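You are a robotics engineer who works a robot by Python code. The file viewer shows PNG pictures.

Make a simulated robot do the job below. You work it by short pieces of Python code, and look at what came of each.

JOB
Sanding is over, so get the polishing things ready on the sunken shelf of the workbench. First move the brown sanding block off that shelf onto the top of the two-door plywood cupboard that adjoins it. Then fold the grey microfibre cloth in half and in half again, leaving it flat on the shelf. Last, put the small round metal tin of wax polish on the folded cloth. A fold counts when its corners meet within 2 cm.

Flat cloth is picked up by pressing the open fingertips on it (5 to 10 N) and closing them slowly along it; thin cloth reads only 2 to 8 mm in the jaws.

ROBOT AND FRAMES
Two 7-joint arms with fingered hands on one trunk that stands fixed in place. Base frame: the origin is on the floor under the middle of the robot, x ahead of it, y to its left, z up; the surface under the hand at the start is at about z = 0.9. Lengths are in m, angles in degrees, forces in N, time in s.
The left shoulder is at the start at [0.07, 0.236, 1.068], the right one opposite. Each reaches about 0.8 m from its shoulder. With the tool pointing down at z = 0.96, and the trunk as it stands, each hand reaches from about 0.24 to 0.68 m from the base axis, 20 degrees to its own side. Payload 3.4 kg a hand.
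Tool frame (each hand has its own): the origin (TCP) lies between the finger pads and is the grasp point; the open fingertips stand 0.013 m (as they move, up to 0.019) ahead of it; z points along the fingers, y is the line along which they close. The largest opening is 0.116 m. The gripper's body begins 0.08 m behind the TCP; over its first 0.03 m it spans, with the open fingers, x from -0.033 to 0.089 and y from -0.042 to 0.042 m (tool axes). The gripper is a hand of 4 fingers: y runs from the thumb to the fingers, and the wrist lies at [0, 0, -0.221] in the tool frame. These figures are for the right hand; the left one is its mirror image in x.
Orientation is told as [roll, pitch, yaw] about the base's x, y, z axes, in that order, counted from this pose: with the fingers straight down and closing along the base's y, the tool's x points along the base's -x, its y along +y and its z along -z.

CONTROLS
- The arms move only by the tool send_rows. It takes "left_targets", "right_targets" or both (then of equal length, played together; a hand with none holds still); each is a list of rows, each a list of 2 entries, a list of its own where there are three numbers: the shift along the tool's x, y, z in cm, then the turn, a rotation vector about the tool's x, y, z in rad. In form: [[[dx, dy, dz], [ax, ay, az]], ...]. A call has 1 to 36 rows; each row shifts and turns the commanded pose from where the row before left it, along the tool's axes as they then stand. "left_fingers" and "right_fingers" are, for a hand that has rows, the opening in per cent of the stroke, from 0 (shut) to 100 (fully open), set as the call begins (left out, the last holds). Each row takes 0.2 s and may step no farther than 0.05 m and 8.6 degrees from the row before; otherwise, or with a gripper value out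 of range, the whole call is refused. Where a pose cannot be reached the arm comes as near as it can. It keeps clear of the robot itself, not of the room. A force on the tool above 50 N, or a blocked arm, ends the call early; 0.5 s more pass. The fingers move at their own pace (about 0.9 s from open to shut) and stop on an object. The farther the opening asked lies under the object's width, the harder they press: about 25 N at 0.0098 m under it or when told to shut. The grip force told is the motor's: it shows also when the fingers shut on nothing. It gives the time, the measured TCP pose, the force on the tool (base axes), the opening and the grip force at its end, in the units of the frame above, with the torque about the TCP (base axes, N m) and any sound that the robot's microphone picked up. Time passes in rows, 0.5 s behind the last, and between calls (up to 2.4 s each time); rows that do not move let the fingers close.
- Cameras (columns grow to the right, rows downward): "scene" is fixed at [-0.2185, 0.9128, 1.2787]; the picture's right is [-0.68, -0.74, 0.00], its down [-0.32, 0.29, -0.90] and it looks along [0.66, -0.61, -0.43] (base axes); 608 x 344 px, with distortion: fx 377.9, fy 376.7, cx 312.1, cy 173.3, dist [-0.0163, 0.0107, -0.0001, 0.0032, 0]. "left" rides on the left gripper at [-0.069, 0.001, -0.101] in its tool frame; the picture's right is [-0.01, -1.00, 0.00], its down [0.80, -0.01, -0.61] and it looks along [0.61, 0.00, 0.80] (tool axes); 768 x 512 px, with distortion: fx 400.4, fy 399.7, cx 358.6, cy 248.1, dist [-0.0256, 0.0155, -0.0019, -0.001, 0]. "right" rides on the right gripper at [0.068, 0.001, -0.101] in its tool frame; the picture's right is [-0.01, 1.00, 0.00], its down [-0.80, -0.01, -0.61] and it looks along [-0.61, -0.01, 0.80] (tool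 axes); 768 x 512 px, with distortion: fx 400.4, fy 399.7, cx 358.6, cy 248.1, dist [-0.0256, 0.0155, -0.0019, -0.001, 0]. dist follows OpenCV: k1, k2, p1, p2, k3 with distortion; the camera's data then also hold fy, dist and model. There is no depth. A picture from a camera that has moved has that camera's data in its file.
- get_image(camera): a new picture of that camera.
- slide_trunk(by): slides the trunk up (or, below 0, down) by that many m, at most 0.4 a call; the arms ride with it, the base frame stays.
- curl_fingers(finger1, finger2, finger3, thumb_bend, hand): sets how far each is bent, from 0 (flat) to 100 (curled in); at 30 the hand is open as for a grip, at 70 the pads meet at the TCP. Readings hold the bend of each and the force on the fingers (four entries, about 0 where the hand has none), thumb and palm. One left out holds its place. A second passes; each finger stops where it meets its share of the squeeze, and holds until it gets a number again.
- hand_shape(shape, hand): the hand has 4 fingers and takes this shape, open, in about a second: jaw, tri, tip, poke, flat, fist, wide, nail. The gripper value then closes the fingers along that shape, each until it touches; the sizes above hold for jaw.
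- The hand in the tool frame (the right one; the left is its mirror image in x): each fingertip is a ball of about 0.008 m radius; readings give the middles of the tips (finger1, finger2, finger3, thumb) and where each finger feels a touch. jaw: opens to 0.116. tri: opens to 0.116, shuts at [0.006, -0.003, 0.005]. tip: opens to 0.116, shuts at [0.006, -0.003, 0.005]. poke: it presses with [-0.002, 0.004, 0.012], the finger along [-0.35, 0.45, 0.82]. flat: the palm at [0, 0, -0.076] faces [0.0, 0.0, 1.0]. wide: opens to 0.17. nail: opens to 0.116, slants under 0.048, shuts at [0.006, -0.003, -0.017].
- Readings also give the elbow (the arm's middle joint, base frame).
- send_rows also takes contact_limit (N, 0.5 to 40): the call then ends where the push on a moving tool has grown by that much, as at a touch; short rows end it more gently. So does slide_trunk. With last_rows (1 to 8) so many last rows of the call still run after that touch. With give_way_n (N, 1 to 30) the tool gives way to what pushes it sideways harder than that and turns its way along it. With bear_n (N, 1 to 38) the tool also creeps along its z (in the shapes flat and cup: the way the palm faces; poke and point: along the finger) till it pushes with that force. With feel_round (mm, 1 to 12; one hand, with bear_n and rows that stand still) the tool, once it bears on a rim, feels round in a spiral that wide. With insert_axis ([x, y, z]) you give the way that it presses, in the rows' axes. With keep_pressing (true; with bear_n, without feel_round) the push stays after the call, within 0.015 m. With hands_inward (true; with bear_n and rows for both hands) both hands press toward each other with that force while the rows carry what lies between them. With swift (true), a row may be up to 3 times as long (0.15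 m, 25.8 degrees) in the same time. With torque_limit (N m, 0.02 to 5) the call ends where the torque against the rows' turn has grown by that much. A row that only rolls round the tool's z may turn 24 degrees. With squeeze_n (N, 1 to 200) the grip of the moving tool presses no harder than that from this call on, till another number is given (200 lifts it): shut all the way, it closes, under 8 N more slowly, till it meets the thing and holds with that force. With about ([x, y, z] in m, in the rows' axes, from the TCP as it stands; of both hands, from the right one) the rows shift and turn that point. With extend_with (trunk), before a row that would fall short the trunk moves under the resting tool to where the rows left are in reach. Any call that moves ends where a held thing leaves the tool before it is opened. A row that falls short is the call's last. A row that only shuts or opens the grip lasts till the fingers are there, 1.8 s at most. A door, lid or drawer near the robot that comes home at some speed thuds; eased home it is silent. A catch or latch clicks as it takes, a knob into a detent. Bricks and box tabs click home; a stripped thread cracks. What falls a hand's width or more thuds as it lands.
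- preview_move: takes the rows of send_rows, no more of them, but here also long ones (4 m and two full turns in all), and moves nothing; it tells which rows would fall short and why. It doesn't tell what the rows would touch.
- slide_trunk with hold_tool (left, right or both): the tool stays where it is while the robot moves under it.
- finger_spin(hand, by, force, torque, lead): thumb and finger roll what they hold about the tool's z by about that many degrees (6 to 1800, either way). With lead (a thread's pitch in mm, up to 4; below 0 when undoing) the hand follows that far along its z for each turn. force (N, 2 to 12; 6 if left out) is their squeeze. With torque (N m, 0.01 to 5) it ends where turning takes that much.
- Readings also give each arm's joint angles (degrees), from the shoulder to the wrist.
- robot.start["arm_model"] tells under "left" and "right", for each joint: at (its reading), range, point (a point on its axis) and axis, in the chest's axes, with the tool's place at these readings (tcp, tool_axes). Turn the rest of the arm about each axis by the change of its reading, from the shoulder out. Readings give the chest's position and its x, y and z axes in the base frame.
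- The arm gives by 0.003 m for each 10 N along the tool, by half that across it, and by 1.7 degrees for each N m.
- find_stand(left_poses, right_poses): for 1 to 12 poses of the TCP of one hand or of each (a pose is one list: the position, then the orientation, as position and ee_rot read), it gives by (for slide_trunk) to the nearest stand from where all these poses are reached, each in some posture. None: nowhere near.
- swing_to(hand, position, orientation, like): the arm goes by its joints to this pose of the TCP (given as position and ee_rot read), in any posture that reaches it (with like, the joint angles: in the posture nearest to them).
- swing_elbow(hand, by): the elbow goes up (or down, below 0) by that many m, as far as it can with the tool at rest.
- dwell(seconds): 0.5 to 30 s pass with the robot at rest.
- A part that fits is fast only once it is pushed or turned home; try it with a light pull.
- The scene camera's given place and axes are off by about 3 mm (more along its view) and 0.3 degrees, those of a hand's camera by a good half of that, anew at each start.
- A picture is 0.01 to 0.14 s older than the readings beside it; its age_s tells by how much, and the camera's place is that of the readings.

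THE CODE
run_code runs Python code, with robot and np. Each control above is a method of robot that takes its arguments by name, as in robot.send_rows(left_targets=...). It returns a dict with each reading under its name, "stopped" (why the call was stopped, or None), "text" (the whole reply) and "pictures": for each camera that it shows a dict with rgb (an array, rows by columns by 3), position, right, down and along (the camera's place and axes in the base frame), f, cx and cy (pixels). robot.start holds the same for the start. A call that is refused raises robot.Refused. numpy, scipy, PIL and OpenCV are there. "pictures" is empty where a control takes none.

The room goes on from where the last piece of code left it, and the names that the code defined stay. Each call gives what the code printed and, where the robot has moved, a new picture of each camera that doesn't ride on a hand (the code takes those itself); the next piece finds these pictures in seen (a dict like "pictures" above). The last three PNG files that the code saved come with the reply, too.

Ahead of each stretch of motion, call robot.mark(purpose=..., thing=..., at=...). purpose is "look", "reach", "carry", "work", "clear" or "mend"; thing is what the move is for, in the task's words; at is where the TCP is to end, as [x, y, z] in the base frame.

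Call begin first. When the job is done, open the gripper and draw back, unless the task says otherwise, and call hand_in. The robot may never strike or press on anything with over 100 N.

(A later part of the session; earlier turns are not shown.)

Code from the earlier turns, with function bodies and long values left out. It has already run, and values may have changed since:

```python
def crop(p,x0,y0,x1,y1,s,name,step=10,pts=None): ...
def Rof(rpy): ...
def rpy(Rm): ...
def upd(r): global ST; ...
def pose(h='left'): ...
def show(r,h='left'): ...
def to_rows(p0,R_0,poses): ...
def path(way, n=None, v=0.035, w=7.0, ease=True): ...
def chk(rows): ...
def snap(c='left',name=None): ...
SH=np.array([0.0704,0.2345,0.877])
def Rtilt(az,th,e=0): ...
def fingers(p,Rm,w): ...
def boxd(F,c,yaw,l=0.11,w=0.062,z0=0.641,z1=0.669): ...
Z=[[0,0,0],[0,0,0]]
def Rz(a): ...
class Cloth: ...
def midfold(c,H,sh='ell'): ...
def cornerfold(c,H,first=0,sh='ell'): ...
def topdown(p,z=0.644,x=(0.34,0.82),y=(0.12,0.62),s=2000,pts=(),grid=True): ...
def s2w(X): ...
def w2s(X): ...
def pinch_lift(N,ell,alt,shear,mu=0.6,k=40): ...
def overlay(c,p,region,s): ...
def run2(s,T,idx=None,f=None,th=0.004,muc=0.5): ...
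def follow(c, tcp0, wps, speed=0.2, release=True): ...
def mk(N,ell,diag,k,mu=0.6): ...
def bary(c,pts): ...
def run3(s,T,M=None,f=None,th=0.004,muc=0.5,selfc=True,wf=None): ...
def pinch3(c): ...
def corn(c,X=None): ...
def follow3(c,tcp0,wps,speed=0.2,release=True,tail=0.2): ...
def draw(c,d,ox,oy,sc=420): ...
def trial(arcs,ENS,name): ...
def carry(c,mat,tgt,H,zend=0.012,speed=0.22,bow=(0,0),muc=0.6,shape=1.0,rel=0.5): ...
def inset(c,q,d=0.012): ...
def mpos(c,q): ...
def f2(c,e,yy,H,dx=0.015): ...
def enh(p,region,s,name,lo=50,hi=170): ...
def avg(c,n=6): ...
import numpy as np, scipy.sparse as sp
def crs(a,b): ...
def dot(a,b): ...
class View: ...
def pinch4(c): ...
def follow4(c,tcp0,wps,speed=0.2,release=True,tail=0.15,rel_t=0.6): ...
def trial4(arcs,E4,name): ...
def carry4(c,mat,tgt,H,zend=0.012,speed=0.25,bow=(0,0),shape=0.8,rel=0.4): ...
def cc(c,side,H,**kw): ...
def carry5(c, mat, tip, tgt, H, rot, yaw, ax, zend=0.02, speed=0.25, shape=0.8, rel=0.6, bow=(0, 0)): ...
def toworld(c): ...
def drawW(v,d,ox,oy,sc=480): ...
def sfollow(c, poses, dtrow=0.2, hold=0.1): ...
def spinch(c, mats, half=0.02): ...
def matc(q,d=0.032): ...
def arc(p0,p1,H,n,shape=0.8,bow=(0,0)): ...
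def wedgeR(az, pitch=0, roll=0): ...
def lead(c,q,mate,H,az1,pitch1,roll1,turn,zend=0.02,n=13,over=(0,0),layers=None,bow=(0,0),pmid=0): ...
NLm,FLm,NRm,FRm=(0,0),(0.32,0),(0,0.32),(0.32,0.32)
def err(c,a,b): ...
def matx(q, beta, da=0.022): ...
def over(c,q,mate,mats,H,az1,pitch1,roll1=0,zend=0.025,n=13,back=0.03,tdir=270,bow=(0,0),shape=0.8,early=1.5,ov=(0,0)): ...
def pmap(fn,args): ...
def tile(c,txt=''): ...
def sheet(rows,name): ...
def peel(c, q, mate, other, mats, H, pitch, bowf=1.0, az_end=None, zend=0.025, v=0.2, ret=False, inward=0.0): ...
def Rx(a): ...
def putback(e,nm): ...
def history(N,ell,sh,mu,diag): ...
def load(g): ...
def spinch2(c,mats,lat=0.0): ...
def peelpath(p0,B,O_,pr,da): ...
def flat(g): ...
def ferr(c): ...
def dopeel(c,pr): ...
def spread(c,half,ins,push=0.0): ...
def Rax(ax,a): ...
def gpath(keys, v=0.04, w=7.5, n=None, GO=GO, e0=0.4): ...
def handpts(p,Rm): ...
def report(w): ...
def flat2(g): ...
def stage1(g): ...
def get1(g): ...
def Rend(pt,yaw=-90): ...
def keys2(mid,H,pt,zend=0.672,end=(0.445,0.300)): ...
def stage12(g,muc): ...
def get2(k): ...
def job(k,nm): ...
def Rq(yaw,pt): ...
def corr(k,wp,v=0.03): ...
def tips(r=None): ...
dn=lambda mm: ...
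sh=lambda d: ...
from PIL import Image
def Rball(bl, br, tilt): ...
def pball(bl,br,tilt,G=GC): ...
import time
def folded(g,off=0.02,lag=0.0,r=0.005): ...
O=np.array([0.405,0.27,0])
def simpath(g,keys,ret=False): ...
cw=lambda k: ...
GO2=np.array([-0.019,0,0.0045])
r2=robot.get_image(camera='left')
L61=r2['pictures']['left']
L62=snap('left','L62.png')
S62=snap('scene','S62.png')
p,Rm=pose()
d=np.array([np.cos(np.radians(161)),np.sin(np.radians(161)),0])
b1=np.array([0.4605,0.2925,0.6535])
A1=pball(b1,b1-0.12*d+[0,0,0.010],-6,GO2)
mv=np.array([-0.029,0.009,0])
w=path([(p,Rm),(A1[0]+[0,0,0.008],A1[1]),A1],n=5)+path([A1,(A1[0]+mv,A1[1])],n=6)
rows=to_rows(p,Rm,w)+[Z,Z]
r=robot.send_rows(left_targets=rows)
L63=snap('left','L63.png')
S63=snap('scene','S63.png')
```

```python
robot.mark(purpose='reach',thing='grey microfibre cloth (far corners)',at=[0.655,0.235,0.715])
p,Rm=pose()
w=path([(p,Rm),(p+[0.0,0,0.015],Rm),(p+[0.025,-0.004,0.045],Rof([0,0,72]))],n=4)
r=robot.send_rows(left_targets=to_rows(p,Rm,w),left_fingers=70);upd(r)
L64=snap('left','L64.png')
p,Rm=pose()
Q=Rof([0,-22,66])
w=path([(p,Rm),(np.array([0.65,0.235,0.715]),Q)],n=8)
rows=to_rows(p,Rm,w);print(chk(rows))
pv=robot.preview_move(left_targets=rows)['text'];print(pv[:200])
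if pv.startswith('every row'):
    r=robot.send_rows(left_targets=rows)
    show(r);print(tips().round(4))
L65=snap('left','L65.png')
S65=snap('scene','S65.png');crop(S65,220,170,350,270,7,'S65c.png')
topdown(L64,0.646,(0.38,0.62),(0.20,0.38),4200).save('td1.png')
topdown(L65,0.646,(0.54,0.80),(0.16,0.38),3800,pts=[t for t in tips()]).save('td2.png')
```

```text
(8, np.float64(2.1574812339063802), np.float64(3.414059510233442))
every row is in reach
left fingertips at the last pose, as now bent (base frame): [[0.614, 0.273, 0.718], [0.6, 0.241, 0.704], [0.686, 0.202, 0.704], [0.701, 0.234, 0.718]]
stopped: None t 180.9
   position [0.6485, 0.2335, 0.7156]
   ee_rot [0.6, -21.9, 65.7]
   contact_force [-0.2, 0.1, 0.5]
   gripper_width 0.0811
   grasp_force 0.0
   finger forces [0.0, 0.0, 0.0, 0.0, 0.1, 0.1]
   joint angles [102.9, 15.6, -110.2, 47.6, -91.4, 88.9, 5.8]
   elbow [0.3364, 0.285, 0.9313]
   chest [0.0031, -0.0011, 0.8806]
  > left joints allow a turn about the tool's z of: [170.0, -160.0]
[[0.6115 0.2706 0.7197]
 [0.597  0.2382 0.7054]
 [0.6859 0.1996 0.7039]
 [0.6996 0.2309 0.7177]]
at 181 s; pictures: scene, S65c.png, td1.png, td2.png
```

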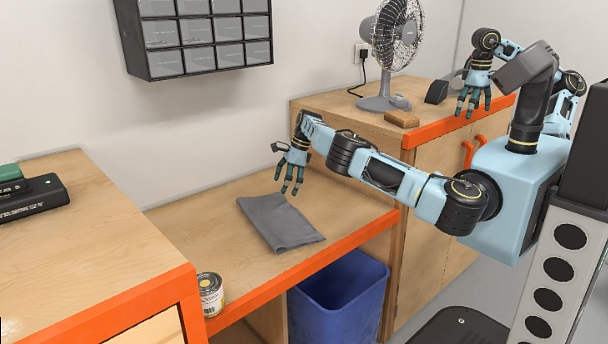

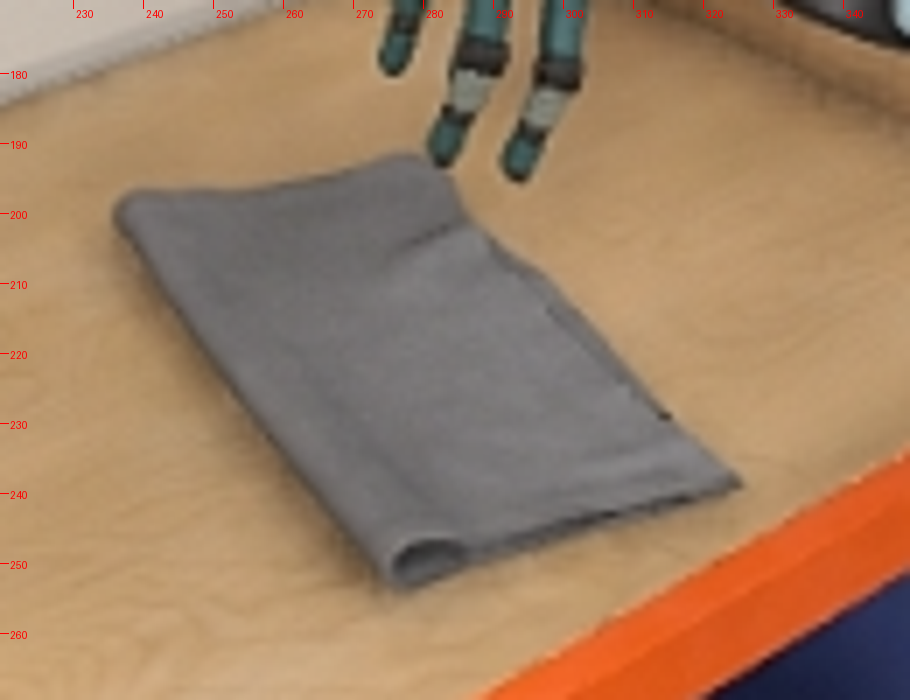

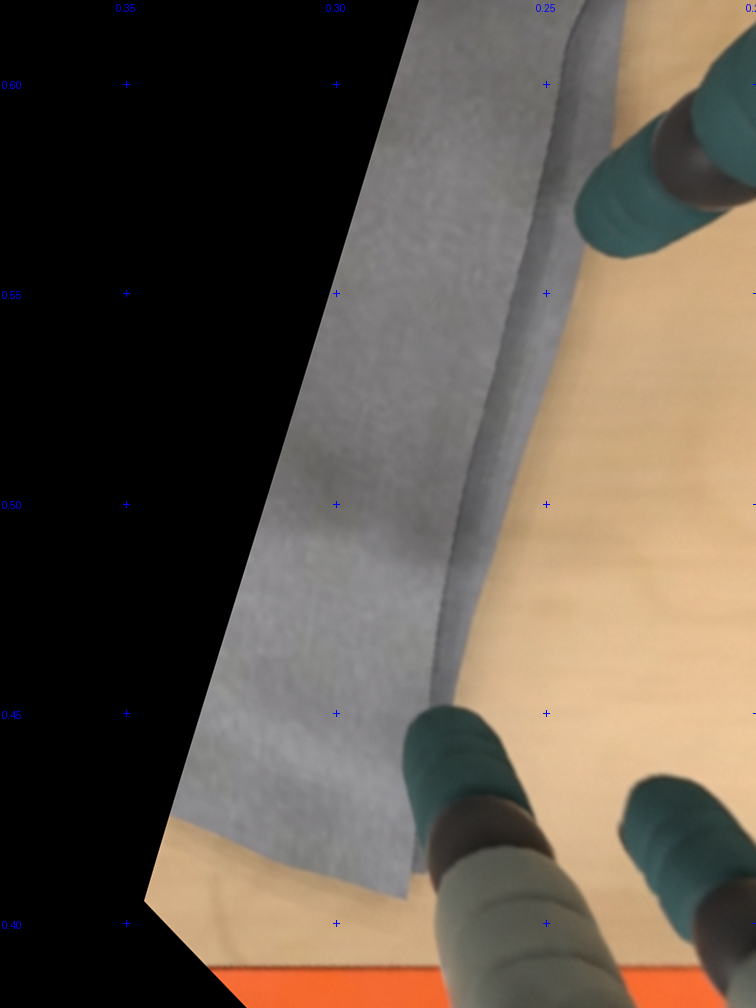

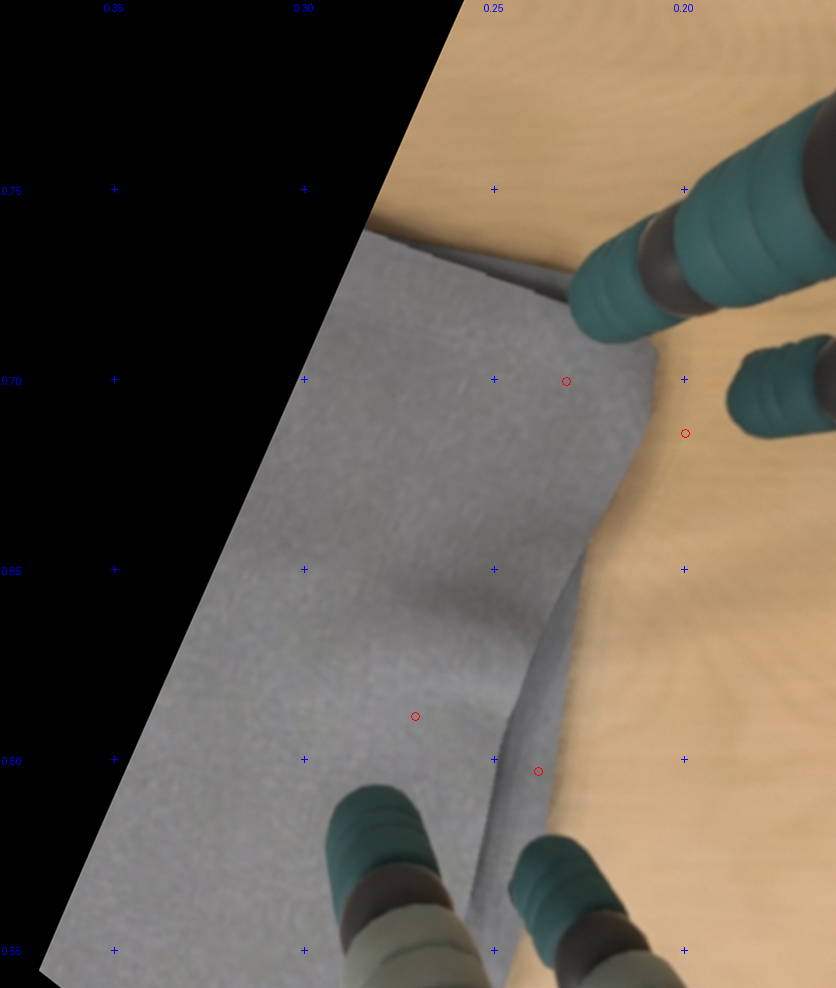

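```python
GL2=np.array([0.019,0,0.005])
A1=pball([0.590,0.2405,0.6500],[0.688,0.243,0.6535],20,GL2)
print(A1[0].round(4),rpy(A1[1]).round(1),np.linalg.norm(A1[0]-0.2214*A1[1][:,2]-SH))
p,Rm=pose()
w=path([(p,Rm),(A1[0]+[0,0,0.014],A1[1]),A1],n=8)
rows=to_rows(p,Rm,w)+[Z,Z];print(chk(rows))
pv=robot.preview_move(left_targets=rows)['text'];print(pv[:200])
if pv.startswith('every row'):
    robot.mark(purpose='reach',thing='grey microfibre cloth (top far corner)',at=[float(x) for x in A1[0].round(3)])
    r=robot.send_rows(left_targets=rows)
    show(r);print(tips().round(4),r['left_fingertips'],r.get('left_mean force'),r['left_bend'])
L66=snap('left','L66.png')
topdown(L66,0.646,(0.54,0.78),(0.16,0.34),4200,pts=[t for t in tips()]).save('td1.png')
```

```text
[0.6382 0.2579 0.6629] [ -2.2 -20.   92.2] 0.5647791382707046
(10, np.float64(1.349323249554646), np.float64(4.232264827481548))
every row is in reach
left fingertips at the last pose, as now bent (base frame): [[0.59, 0.278, 0.663], [0.591, 0.242, 0.651], [0.688, 0.245, 0.655], [0.687, 0.28, 0.666]]
stopped: None t 183.0
   position [0.6393, 0.2604, 0.6635]
   ee_rot [-2.6, -20.0, 92.1]
   contact_force [0.7, -0.2, 1.1]
   gripper_width 0.0811
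   grasp_force 0.1
   finger forces [0.1, 0.1, 0.0, 0.0, 0.0, 0.0]
   joint angles [96.7, 14.6, -110.7, 40.2, -90.3, 89.2, 26.2]
   elbow [0.3417, 0.2791, 0.8997]
   chest [0.0029, -0.0011, 0.8806]
  > left joints allow a turn about the tool's z of: [190.0, -140.0]
[[0.5898 0.2783 0.6645]
 [0.5913 0.2423 0.6513]
 [0.6881 0.2454 0.6548]
 [0.6865 0.2799 0.6675]] [[-0.0188, 0.049, 0.0036], [0.0195, 0.0488, 0.0037], [0.0187, -0.0481, 0.0046], [-0.0181, -0.0477, 0.0045]] [0.21, 0.35, 0.37] [42.0, 42.0, 42.0, 42.0]
at 183 s; pictures: scene, L66.png, td1.png
```

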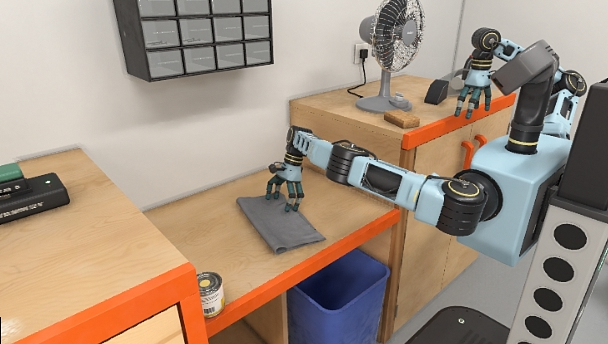

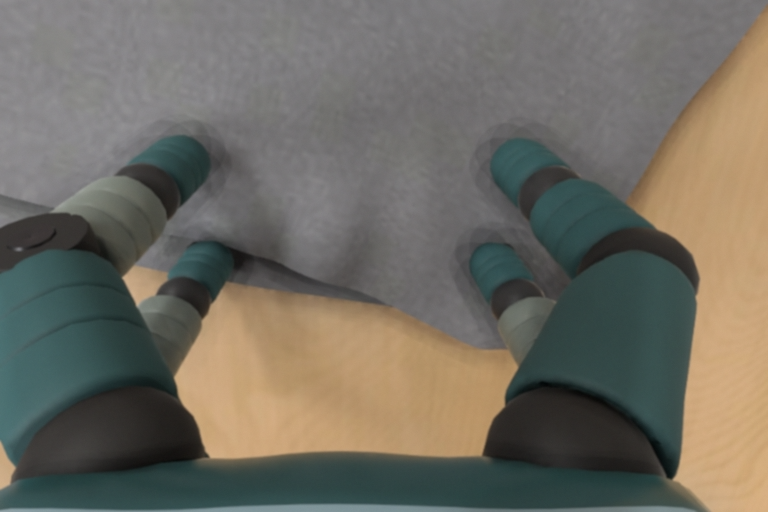

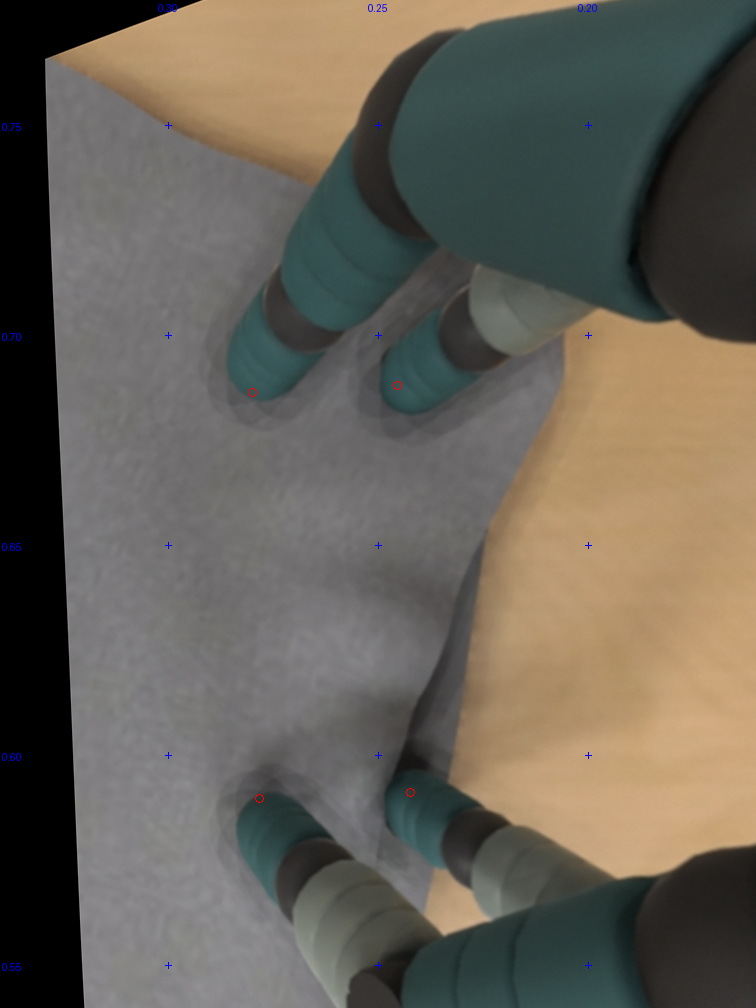

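```python
p,Rm=pose()
r=robot.send_rows(left_targets=[sh([0,-0.001,-0.0017]),Z,Z]);upd(r);print(tips().round(4),r.get('left_mean force'))
robot.mark(purpose='work',thing='grey microfibre cloth (slide the top far corner onto its mate)',at=[0.639,0.259,0.662])
r=robot.curl_fingers(finger3=31,hand='left')
show(r);print(tips().round(4),r['left_fingertips'],r.get('left_mean force'),r['left_bend'])
L67=snap('left','L67.png')
S67=snap('scene','S67.png');crop(S67,220,170,350,270,7,'S67c.png')
topdown(L67,0.646,(0.54,0.78),(0.16,0.34),4200,pts=[t for t in tips()]).save('td1.png')
```

```text
[[0.5887 0.2759 0.6642]
 [0.5899 0.2402 0.65  ]
 [0.688  0.2427 0.6543]
 [0.6854 0.2775 0.6671]] [0.23, 1.26, 4.36]
stopped: None t 185.2
   position [0.6381, 0.2576, 0.6634]
   ee_rot [-2.4, -19.9, 91.9]
   contact_force [-0.7, 2.1, 4.4]
   gripper_width 0.0819
   grasp_force 0.0
   finger forces [0.0, 0.0, 0.0, 0.1, 0.0, 0.0]
   joint angles [96.4, 14.1, -110.7, 39.4, -90.3, 89.2, 25.8]
   elbow [0.3389, 0.2775, 0.8995]
   chest [0.0018, -0.0003, 0.8796]
[[0.5887 0.2756 0.6645]
 [0.5917 0.2404 0.6499]
 [0.6947 0.2432 0.6538]
 [0.6853 0.277  0.6672]] [[-0.0188, 0.049, 0.0036], [0.0193, 0.0472, 0.0054], [0.0186, -0.0559, 0.0058], [-0.0181, -0.0477, 0.0045]] [-0.73, 1.31, 5.38] [42.0, 42.0, 37.0, 42.0]
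at 185 s; pictures: scene, S67.png, S67c.png, td1.png
```

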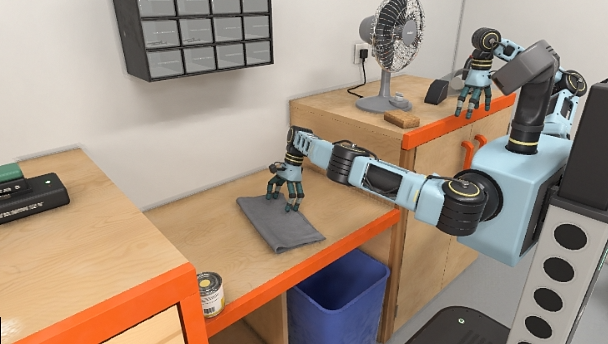

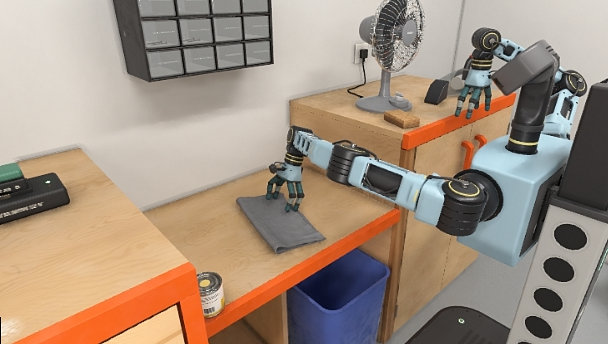

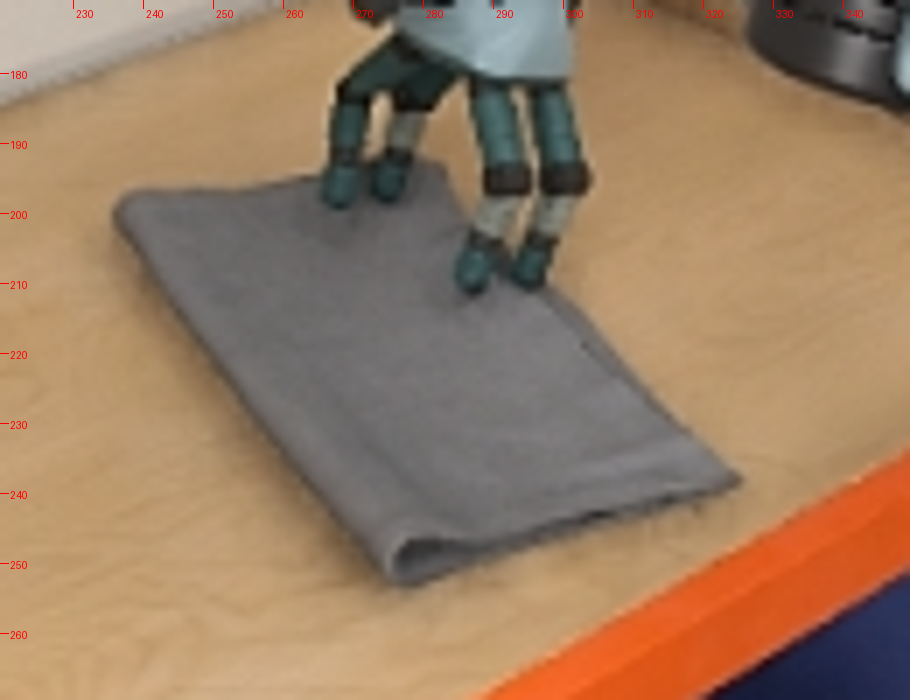

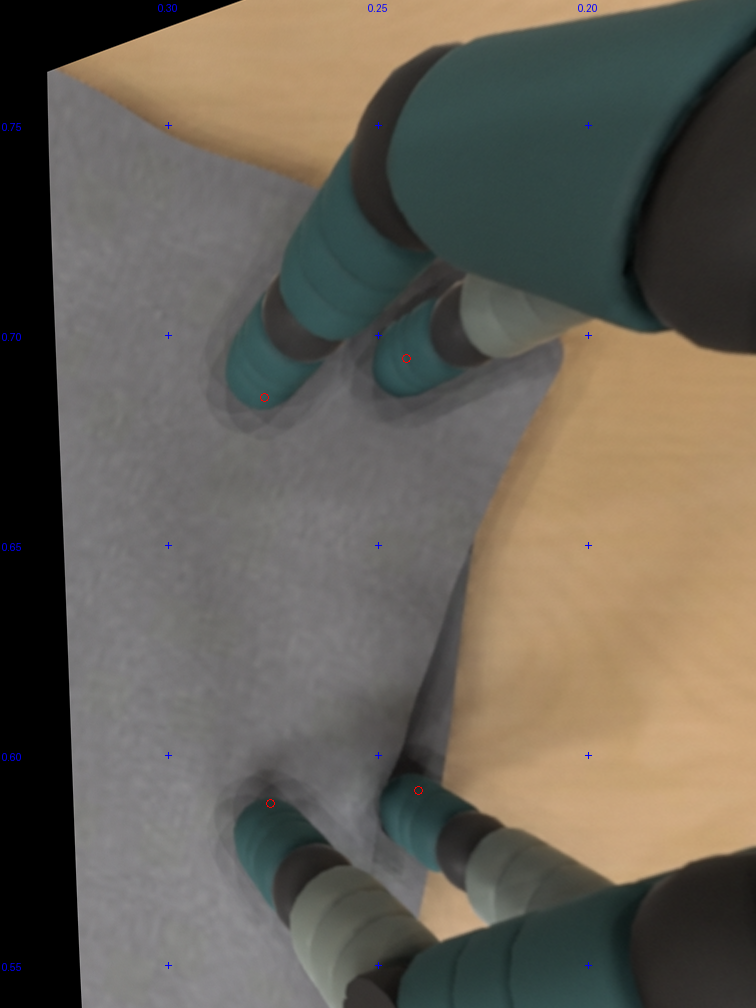

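```python
def tile2(c,txt=''):
    return tile(c,txt)
Ri=Rof([0,-35,45])
def Rfold(yaw,lean):
    a=np.radians(45+yaw);ax=np.array([np.cos(a),np.sin(a),0])
    R_=Rz(yaw)@Ri if np.allclose(Rz(90)@[1,0,0],[0,1,0],atol=1e-6) else None
    return Rax(ax,-lean)@R_
print(Rfold(90,40)[:,2].round(2),Rfold(90,0)[:,2].round(2))
cache={}
def sim2(g,keys,ret=False,da=0.024):
    c=folded(g,off=0.0);cen,ax=spinch2(c,[matx(FRm,0,da),matx(FLm,0,da)],0.005)
    ks=[(cen,Ri)]+[(O+k[:3],Rfold(k[3],k[4])) for k in keys]
    w=gpath(ks,v=0.022,GO=np.zeros(3));T=[]
    w=[(cen,Ri)]+w;m=len(w)
    for a,b in[(0,m//3),(m//3,2*m//3),(2*m//3,m-1)]:
        sfollow(c,w[a:b+1],hold=0.02);T.append(tile(c))
    c.run(0.6);P=c.pos([NRm,NLm,FLm,FRm,(0.32,0.16),(0.0,0.16)])
    d=((P[[3,2]]-P[0])[:,:2]*1e3).round().astype(int)
    T.append(tile(c,'FR%s B%s F%.0f z%.0f'%(d[0],d[1],np.linalg.norm((P[4]-P[5])[:2])*1e3,c.X[2].max()*1e3)))
    return (T,c) if ret else T
gs=[(21,0.014,0.3,0.5,1,1.2),(21,0.017,0.15,0.6,-1,0.9)]
EN=[0.036,0.034,0.036,90,40]
PS=[[[0.27,0.025,0.05,10,5],[0.16,0.025,0.075,45,20],[0.07,0.028,0.06,80,35],EN],
    [[0.255,0.065,0.05,0,10],[0.15,0.11,0.06,30,30],[0.07,0.075,0.055,70,40],EN],
    [[0.265,0.03,0.07,10,5],[0.16,0.05,0.14,45,20],[0.075,0.04,0.10,80,35],EN],
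    [[0.255,0.06,0.06,0,10],[0.16,0.09,0.11,30,25],[0.075,0.065,0.085,70,40],EN]]
t0=time.time()
res=pmap(sim2,[(g,np.array(k)) for k in PS for g in gs]);print(time.time()-t0,[r_ for r_ in res if isinstance(r_,str)])
sheet([res[2*i]+res[2*i+1] for i in range(4)],'sim.png')
```

```text
[-0.03  0.78 -0.63] [-0.41  0.41 -0.82]
48.59706664085388 []
at 185 s; pictures: sim.png
```

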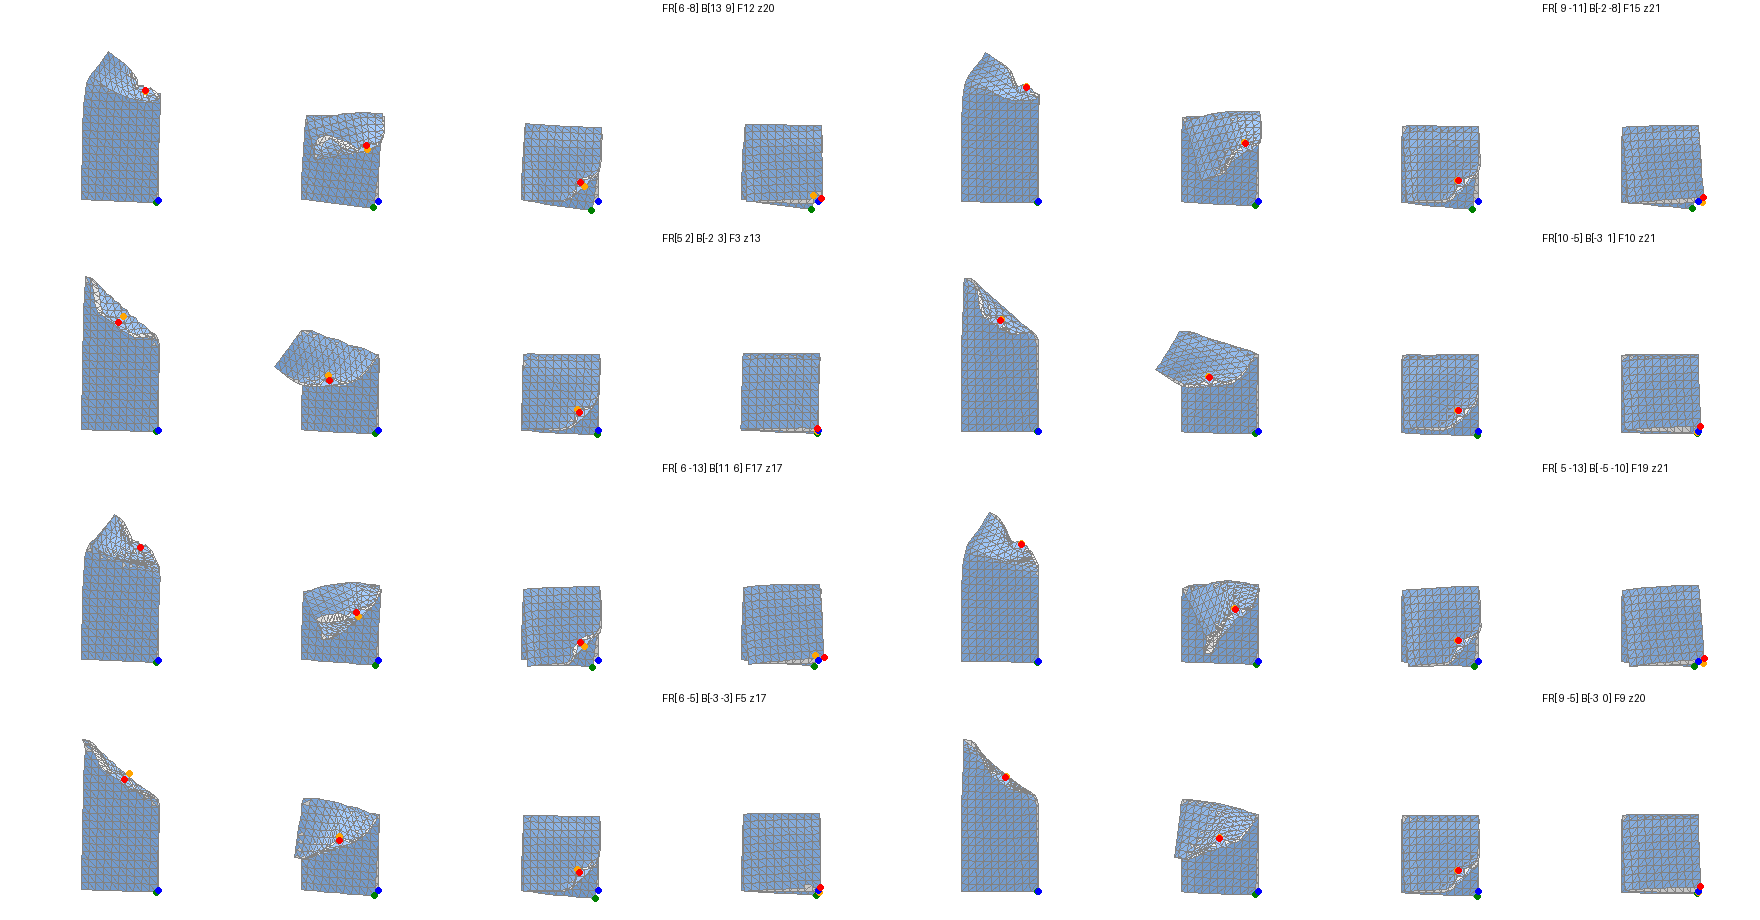

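```python
gs=[(21,0.011,0.1,0.4,0,1.3),(21,0.012,0.3,0.35,-1,1.5),(21,0.02,0.3,0.35,1,1.3),(21,0.014,0.08,0.7,1,0.9)]
PS=[[[0.255,0.065,0.05,0,10],[0.15,0.11,0.06,30,30],[0.07,0.075,0.055,70,40],EN],
    [[0.255,0.065,0.05,0,10],[0.155,0.10,0.085,30,28],[0.072,0.07,0.07,70,40],EN],
    [[0.255,0.06,0.06,0,10],[0.16,0.09,0.11,30,25],[0.075,0.065,0.085,70,40],EN]]
t0=time.time()
res=pmap(sim2,[(g,np.array(k)) for k in PS for g in gs]);print(time.time()-t0,[r_ for r_ in res if isinstance(r_,str)])
sheet([sum([[x[1],x[3]] for x in res[4*i:4*i+4]],[]) for i in range(3)],'sim.png')
```

```text
80.90356159210205 []
at 185 s; pictures: sim.png
```

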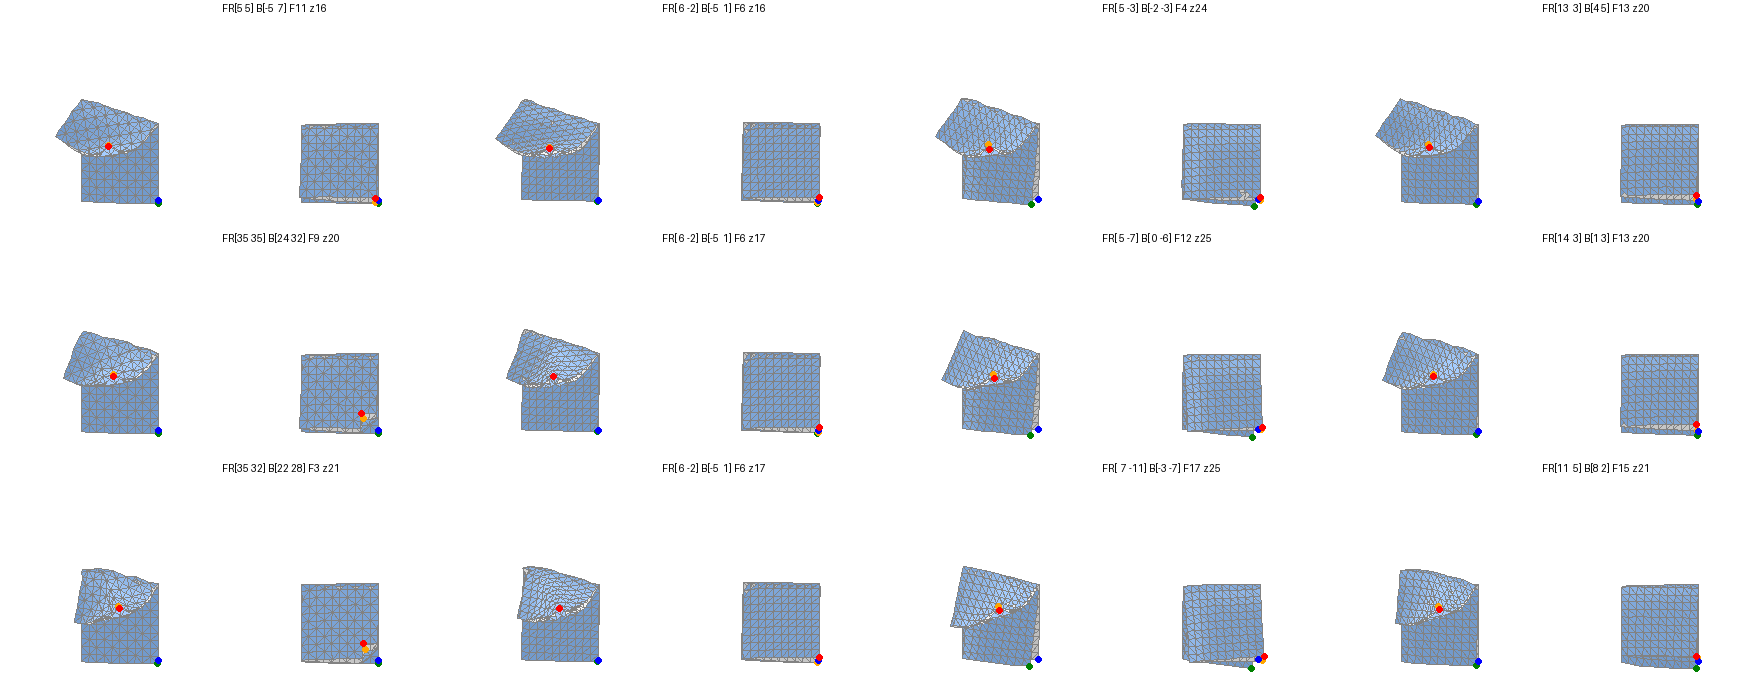

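```python
robot.mark(purpose='reach',thing='grey microfibre cloth (both far corners, for the second fold)',at=[0.705,0.245,0.705])
p,Rm=pose()
Q=Rof([0,-38,33])
r=robot.send_rows(left_targets=to_rows(p,Rm,[(p+[0,0,0.006],Rm),(p+[0,0,0.016],Rm)]));upd(r)
p,Rm=pose()
w=path([(p,Rm),(np.array([0.672,0.25,0.70]),Rof([0,-29,62])),(np.array([0.705,0.243,0.705]),Q)],n=10)
rows=to_rows(p,Rm,w);print(chk(rows))
pv=robot.preview_move(left_targets=rows)['text'];print(pv[:60])
r=robot.send_rows(left_targets=rows,left_fingers=42)
show(r);print(tips().round(4),r['left_fingertips'])
L68=snap('left','L68.png')
S68=snap('scene','S68.png');crop(S68,220,170,350,270,7,'S68c.png')
enh(L68,(300,130,500,330),5,'c1.png',lo=50,hi=170)
topdown(L68,0.646,(0.62,0.79),(0.16,0.38),4200,pts=[t for t in tips()]).save('td1.png')
```

```text
(10, np.float64(0.9198265775309895), np.float64(7.244846914682794))
every row is in reach
left fingertips at the last pose, as n
stopped: None t 189.2
   position [0.7045, 0.2418, 0.7056]
   ee_rot [0.1, -37.8, 33.0]
   contact_force [-0.3, -0.3, -0.1]
   gripper_width 0.048
   grasp_force 0.1
   finger forces [0.0, 0.0, 0.1, 0.0, 0.0, 0.1]
   joint angles [106.2, 22.1, -118.9, 62.9, -104.0, 66.4, -10.4]
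   elbow [0.3261, 0.3182, 0.9334]
   chest [0.0015, -0.001, 0.8756]
  > left joints allow a turn about the tool's z of: [160.0, -190.0]
[[0.7018 0.2782 0.7145]
 [0.6777 0.2615 0.69  ]
 [0.7122 0.2074 0.6899]
 [0.7362 0.2241 0.7128]] [[-0.0193, 0.032, 0.0038], [0.0188, 0.0311, 0.0052], [0.0193, -0.033, 0.0048], [-0.0178, -0.0321, 0.0047]]
at 189 s; pictures: scene, S68c.png, c1.png, td1.png
```

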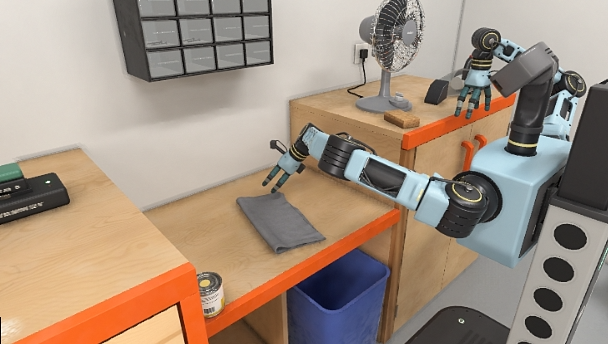

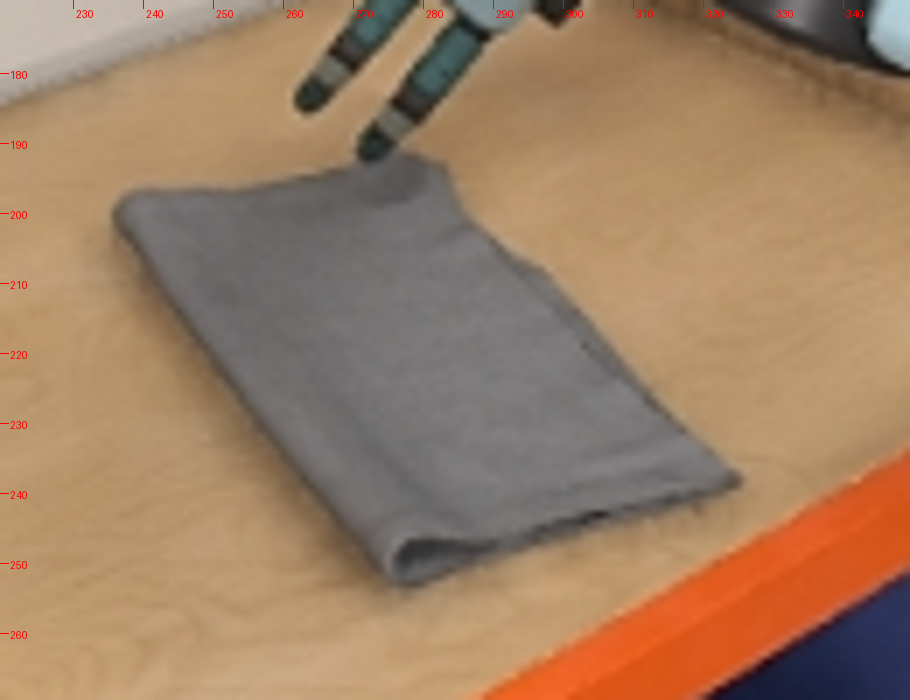

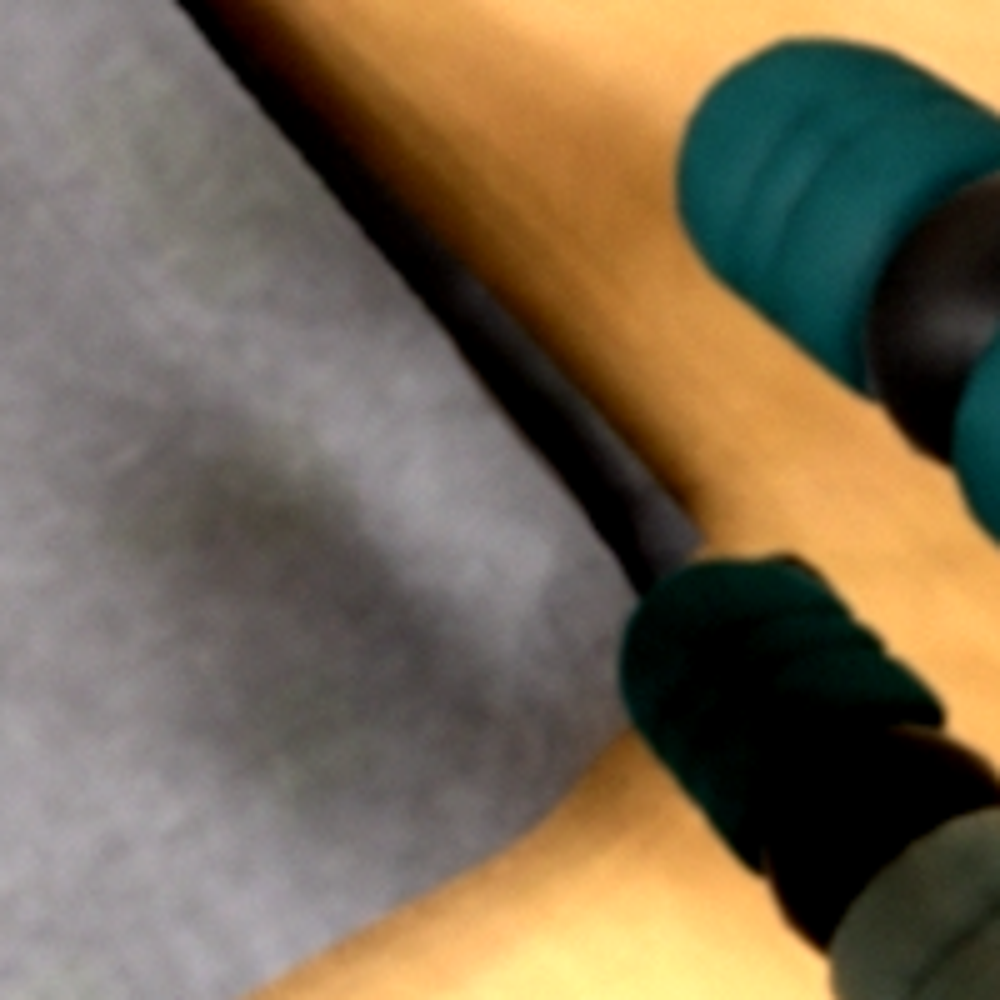

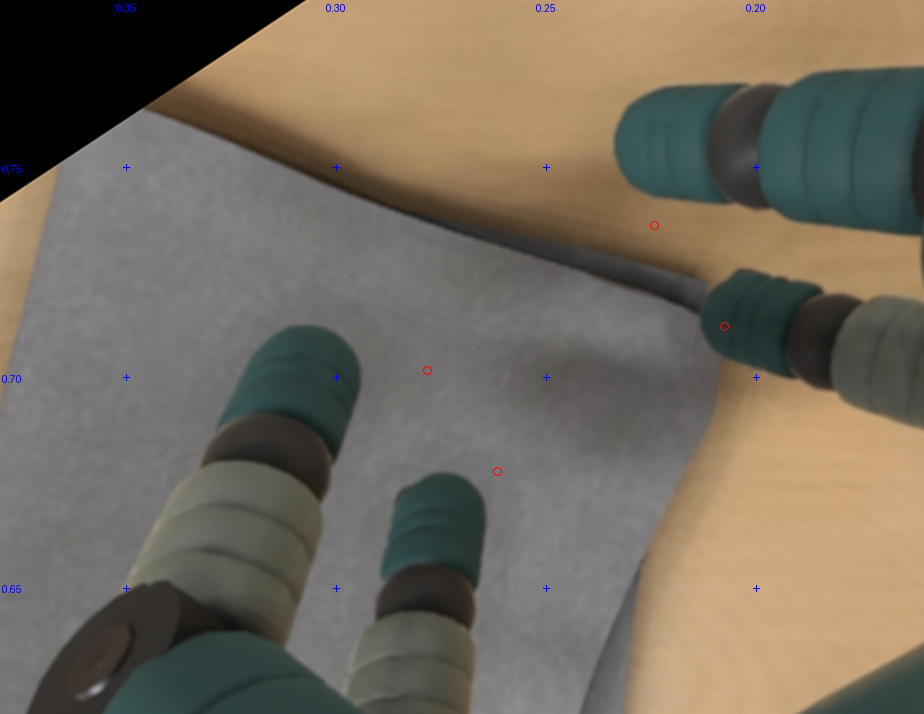

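```python
C=np.array([0.718,0.207]);ax=np.array([np.cos(np.radians(123)),np.sin(np.radians(123))])
anc=np.r_[C+0.047*ax,0.6540];mov=np.r_[C-0.017*ax,0.6493]
A1=pball(anc,mov,38,GL2)
print(anc,mov,A1[0].round(4),rpy(A1[1]).round(1),np.linalg.norm(A1[0]-0.2214*A1[1][:,2]-SH))
p,Rm=pose()
w=path([(p,Rm),(A1[0]+[0,0,0.012],A1[1]),A1],n=6)
rows=to_rows(p,Rm,w)+[Z,Z];print(chk(rows))
pv=robot.preview_move(left_targets=rows)['text'];print(pv[:60])
if pv.startswith('every row'):
    robot.mark(purpose='reach',thing='grey microfibre cloth (both far corners, for the second fold)',at=[float(x) for x in A1[0].round(3)])
    r=robot.send_rows(left_targets=rows)
    show(r);print(tips().round(4),r['left_fingertips'],r.get('left_mean force'),r.get('left_touch'))
    L69=snap('left','L69.png')
    enh(L69,(240,150,500,380),4,'c1.png',lo=30,hi=170)
    topdown(L69,0.646,(0.64,0.77),(0.16,0.31),6000,pts=[t for t in tips()]).save('td1.png')
```

```text
[0.6924 0.2464 0.654 ] [0.7273 0.1927 0.6493] [0.7204 0.2251 0.6672] [  5.3 -37.9  29.7] 0.5519731171890532
(8, np.float64(0.9411270746000218), np.float64(1.0874837334772802))
every row is in reach
left fingertips at the last pose, as n
stopped: None t 190.9
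   position [0.7218, 0.2269, 0.6674]
   ee_rot [5.1, -37.9, 30.0]
   contact_force [-0.2, 0.7, 0.8]
   gripper_width 0.048
   grasp_force 0.1
   finger forces [0.0, 0.0, 0.0, 0.1, 0.0, 0.0]
   joint angles [98.9, 12.3, -119.4, 48.0, -103.7, 65.9, -14.6]
   elbow [0.3408, 0.271, 0.9026]
   chest [0.0016, -0.0011, 0.8756]
  > left joints allow a turn about the tool's z of: [150.0, -190.0]
[[0.7194 0.2627 0.6785]
 [0.693  0.2476 0.655 ]
 [0.7289 0.1936 0.6495]
 [0.7537 0.2089 0.6724]] [[-0.0193, 0.032, 0.0038], [0.0191, 0.0321, 0.0037], [0.0193, -0.033, 0.0048], [-0.0178, -0.0321, 0.0047]] [0.3, 0.13, 0.08] None
at 191 s; pictures: scene, L69.png, c1.png, td1.png
```

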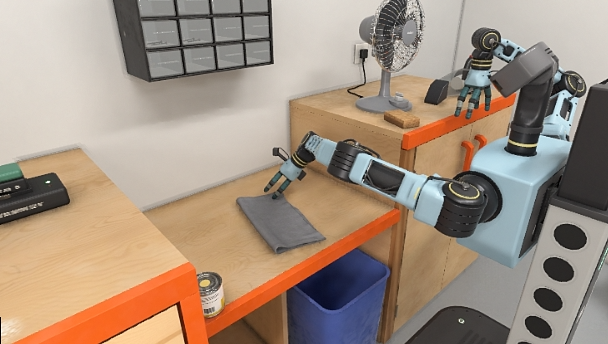

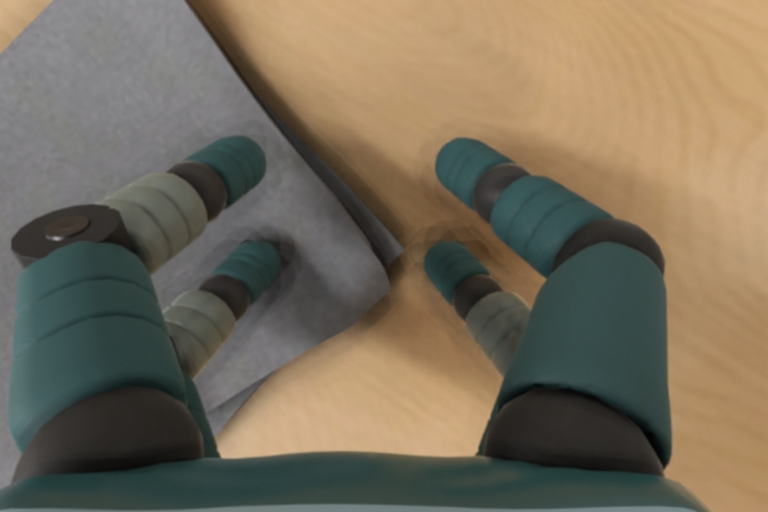

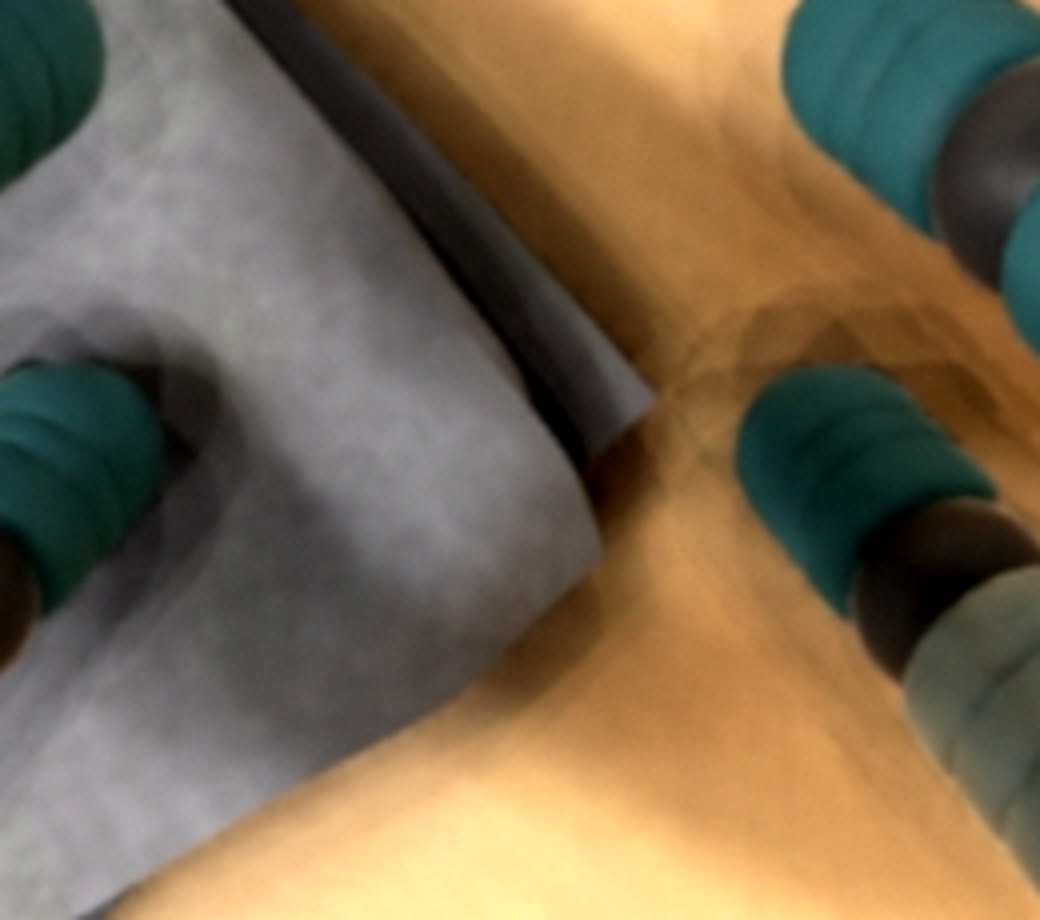

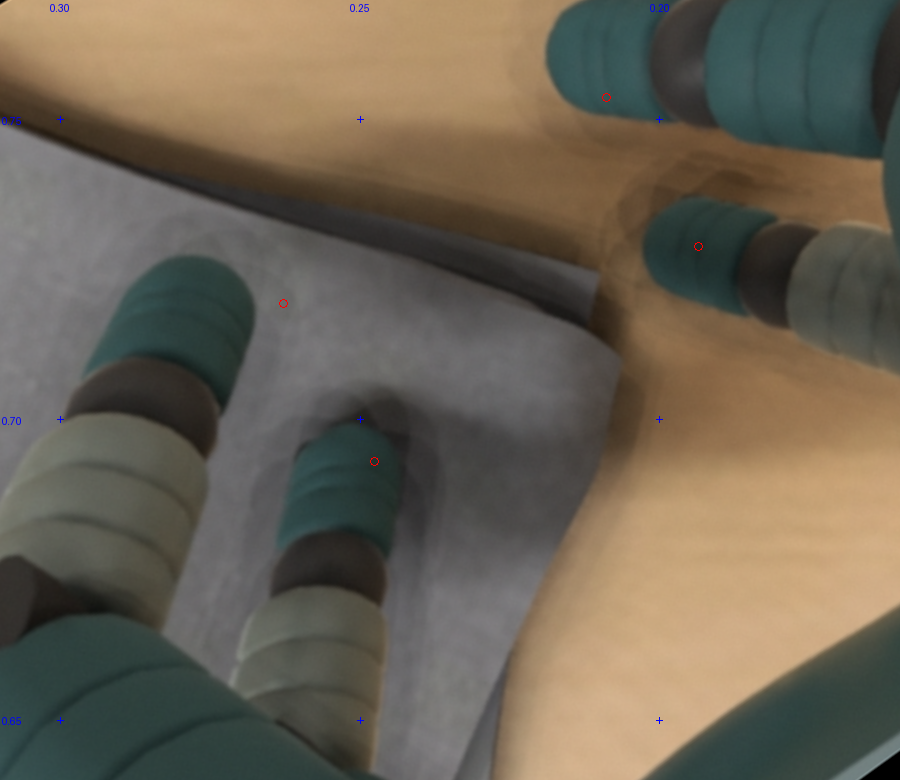

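```python
robot.mark(purpose='work',thing='grey microfibre cloth (pinch both far corners)',at=[0.710,0.245,0.665])
p,Rm=pose()
rows=[sh(Rm[:,1]*0.0036+[0,0,-dz]) for dz in(0.0010,0.0006,0.0005,0.0005,0.0004,0.0003)]+[Z,Z]
r=robot.send_rows(left_targets=rows,left_fingers=0,squeeze_n=7)
upd(r);print(tips().round(4),r['left_fingertips'],r.get('left_mean force'),r['left_grasp_force'])
r=robot.send_rows(left_targets=[Z]*2,left_fingers=0,squeeze_n=18)
show(r);print(tips().round(4),r['left_fingertips'],r.get('left_mean force'))
L70=snap('left','L70.png')
S70=snap('scene','S70.png');crop(S70,220,170,350,270,7,'S70c.png')
enh(L70,(240,150,500,380),4,'c1.png',lo=30,hi=170)
topdown(L70,0.646,(0.64,0.77),(0.16,0.31),6000,pts=[t for t in tips()]).save('td1.png')
```

```text
[[0.7195 0.2621 0.6755]
 [0.6919 0.2486 0.6532]
 [0.7042 0.2323 0.651 ]
 [0.7273 0.2508 0.6739]] [[-0.0187, 0.0095, 0.0054], [0.0191, 0.0118, 0.0044], [0.0186, -0.0087, 0.0058], [-0.0186, -0.0043, 0.0061]] [-0.58, -0.56, 4.18] 0.1
stopped: None t 193.8
   position [0.7092, 0.2448, 0.6673]
   ee_rot [5.1, -38.0, 30.0]
   contact_force [-0.4, 0.0, 3.5]
   gripper_width 0.0
   grasp_force 17.9
   finger forces [0.0, 0.1, 0.0, 0.1, 0.0, 0.1]
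   joint angles [101.0, 17.6, -120.5, 56.0, -105.2, 65.6, -11.8]
   elbow [0.3374, 0.293, 0.913]
   chest [0.001, -0.0017, 0.8744]
  > left joints allow a turn about the tool's z of: [160.0, -190.0]
[[0.7214 0.2607 0.675 ]
 [0.6931 0.248  0.6529]
 [0.7024 0.2338 0.65  ]
 [0.725  0.252  0.6737]] [[-0.0193, 0.0072, 0.006], [0.0186, 0.0104, 0.0047], [0.0196, -0.0067, 0.0061], [-0.0176, -0.0022, 0.0054]] [-0.45, -0.5, 3.82]
at 195 s; pictures: scene, S70c.png, c1.png, td1.png
```

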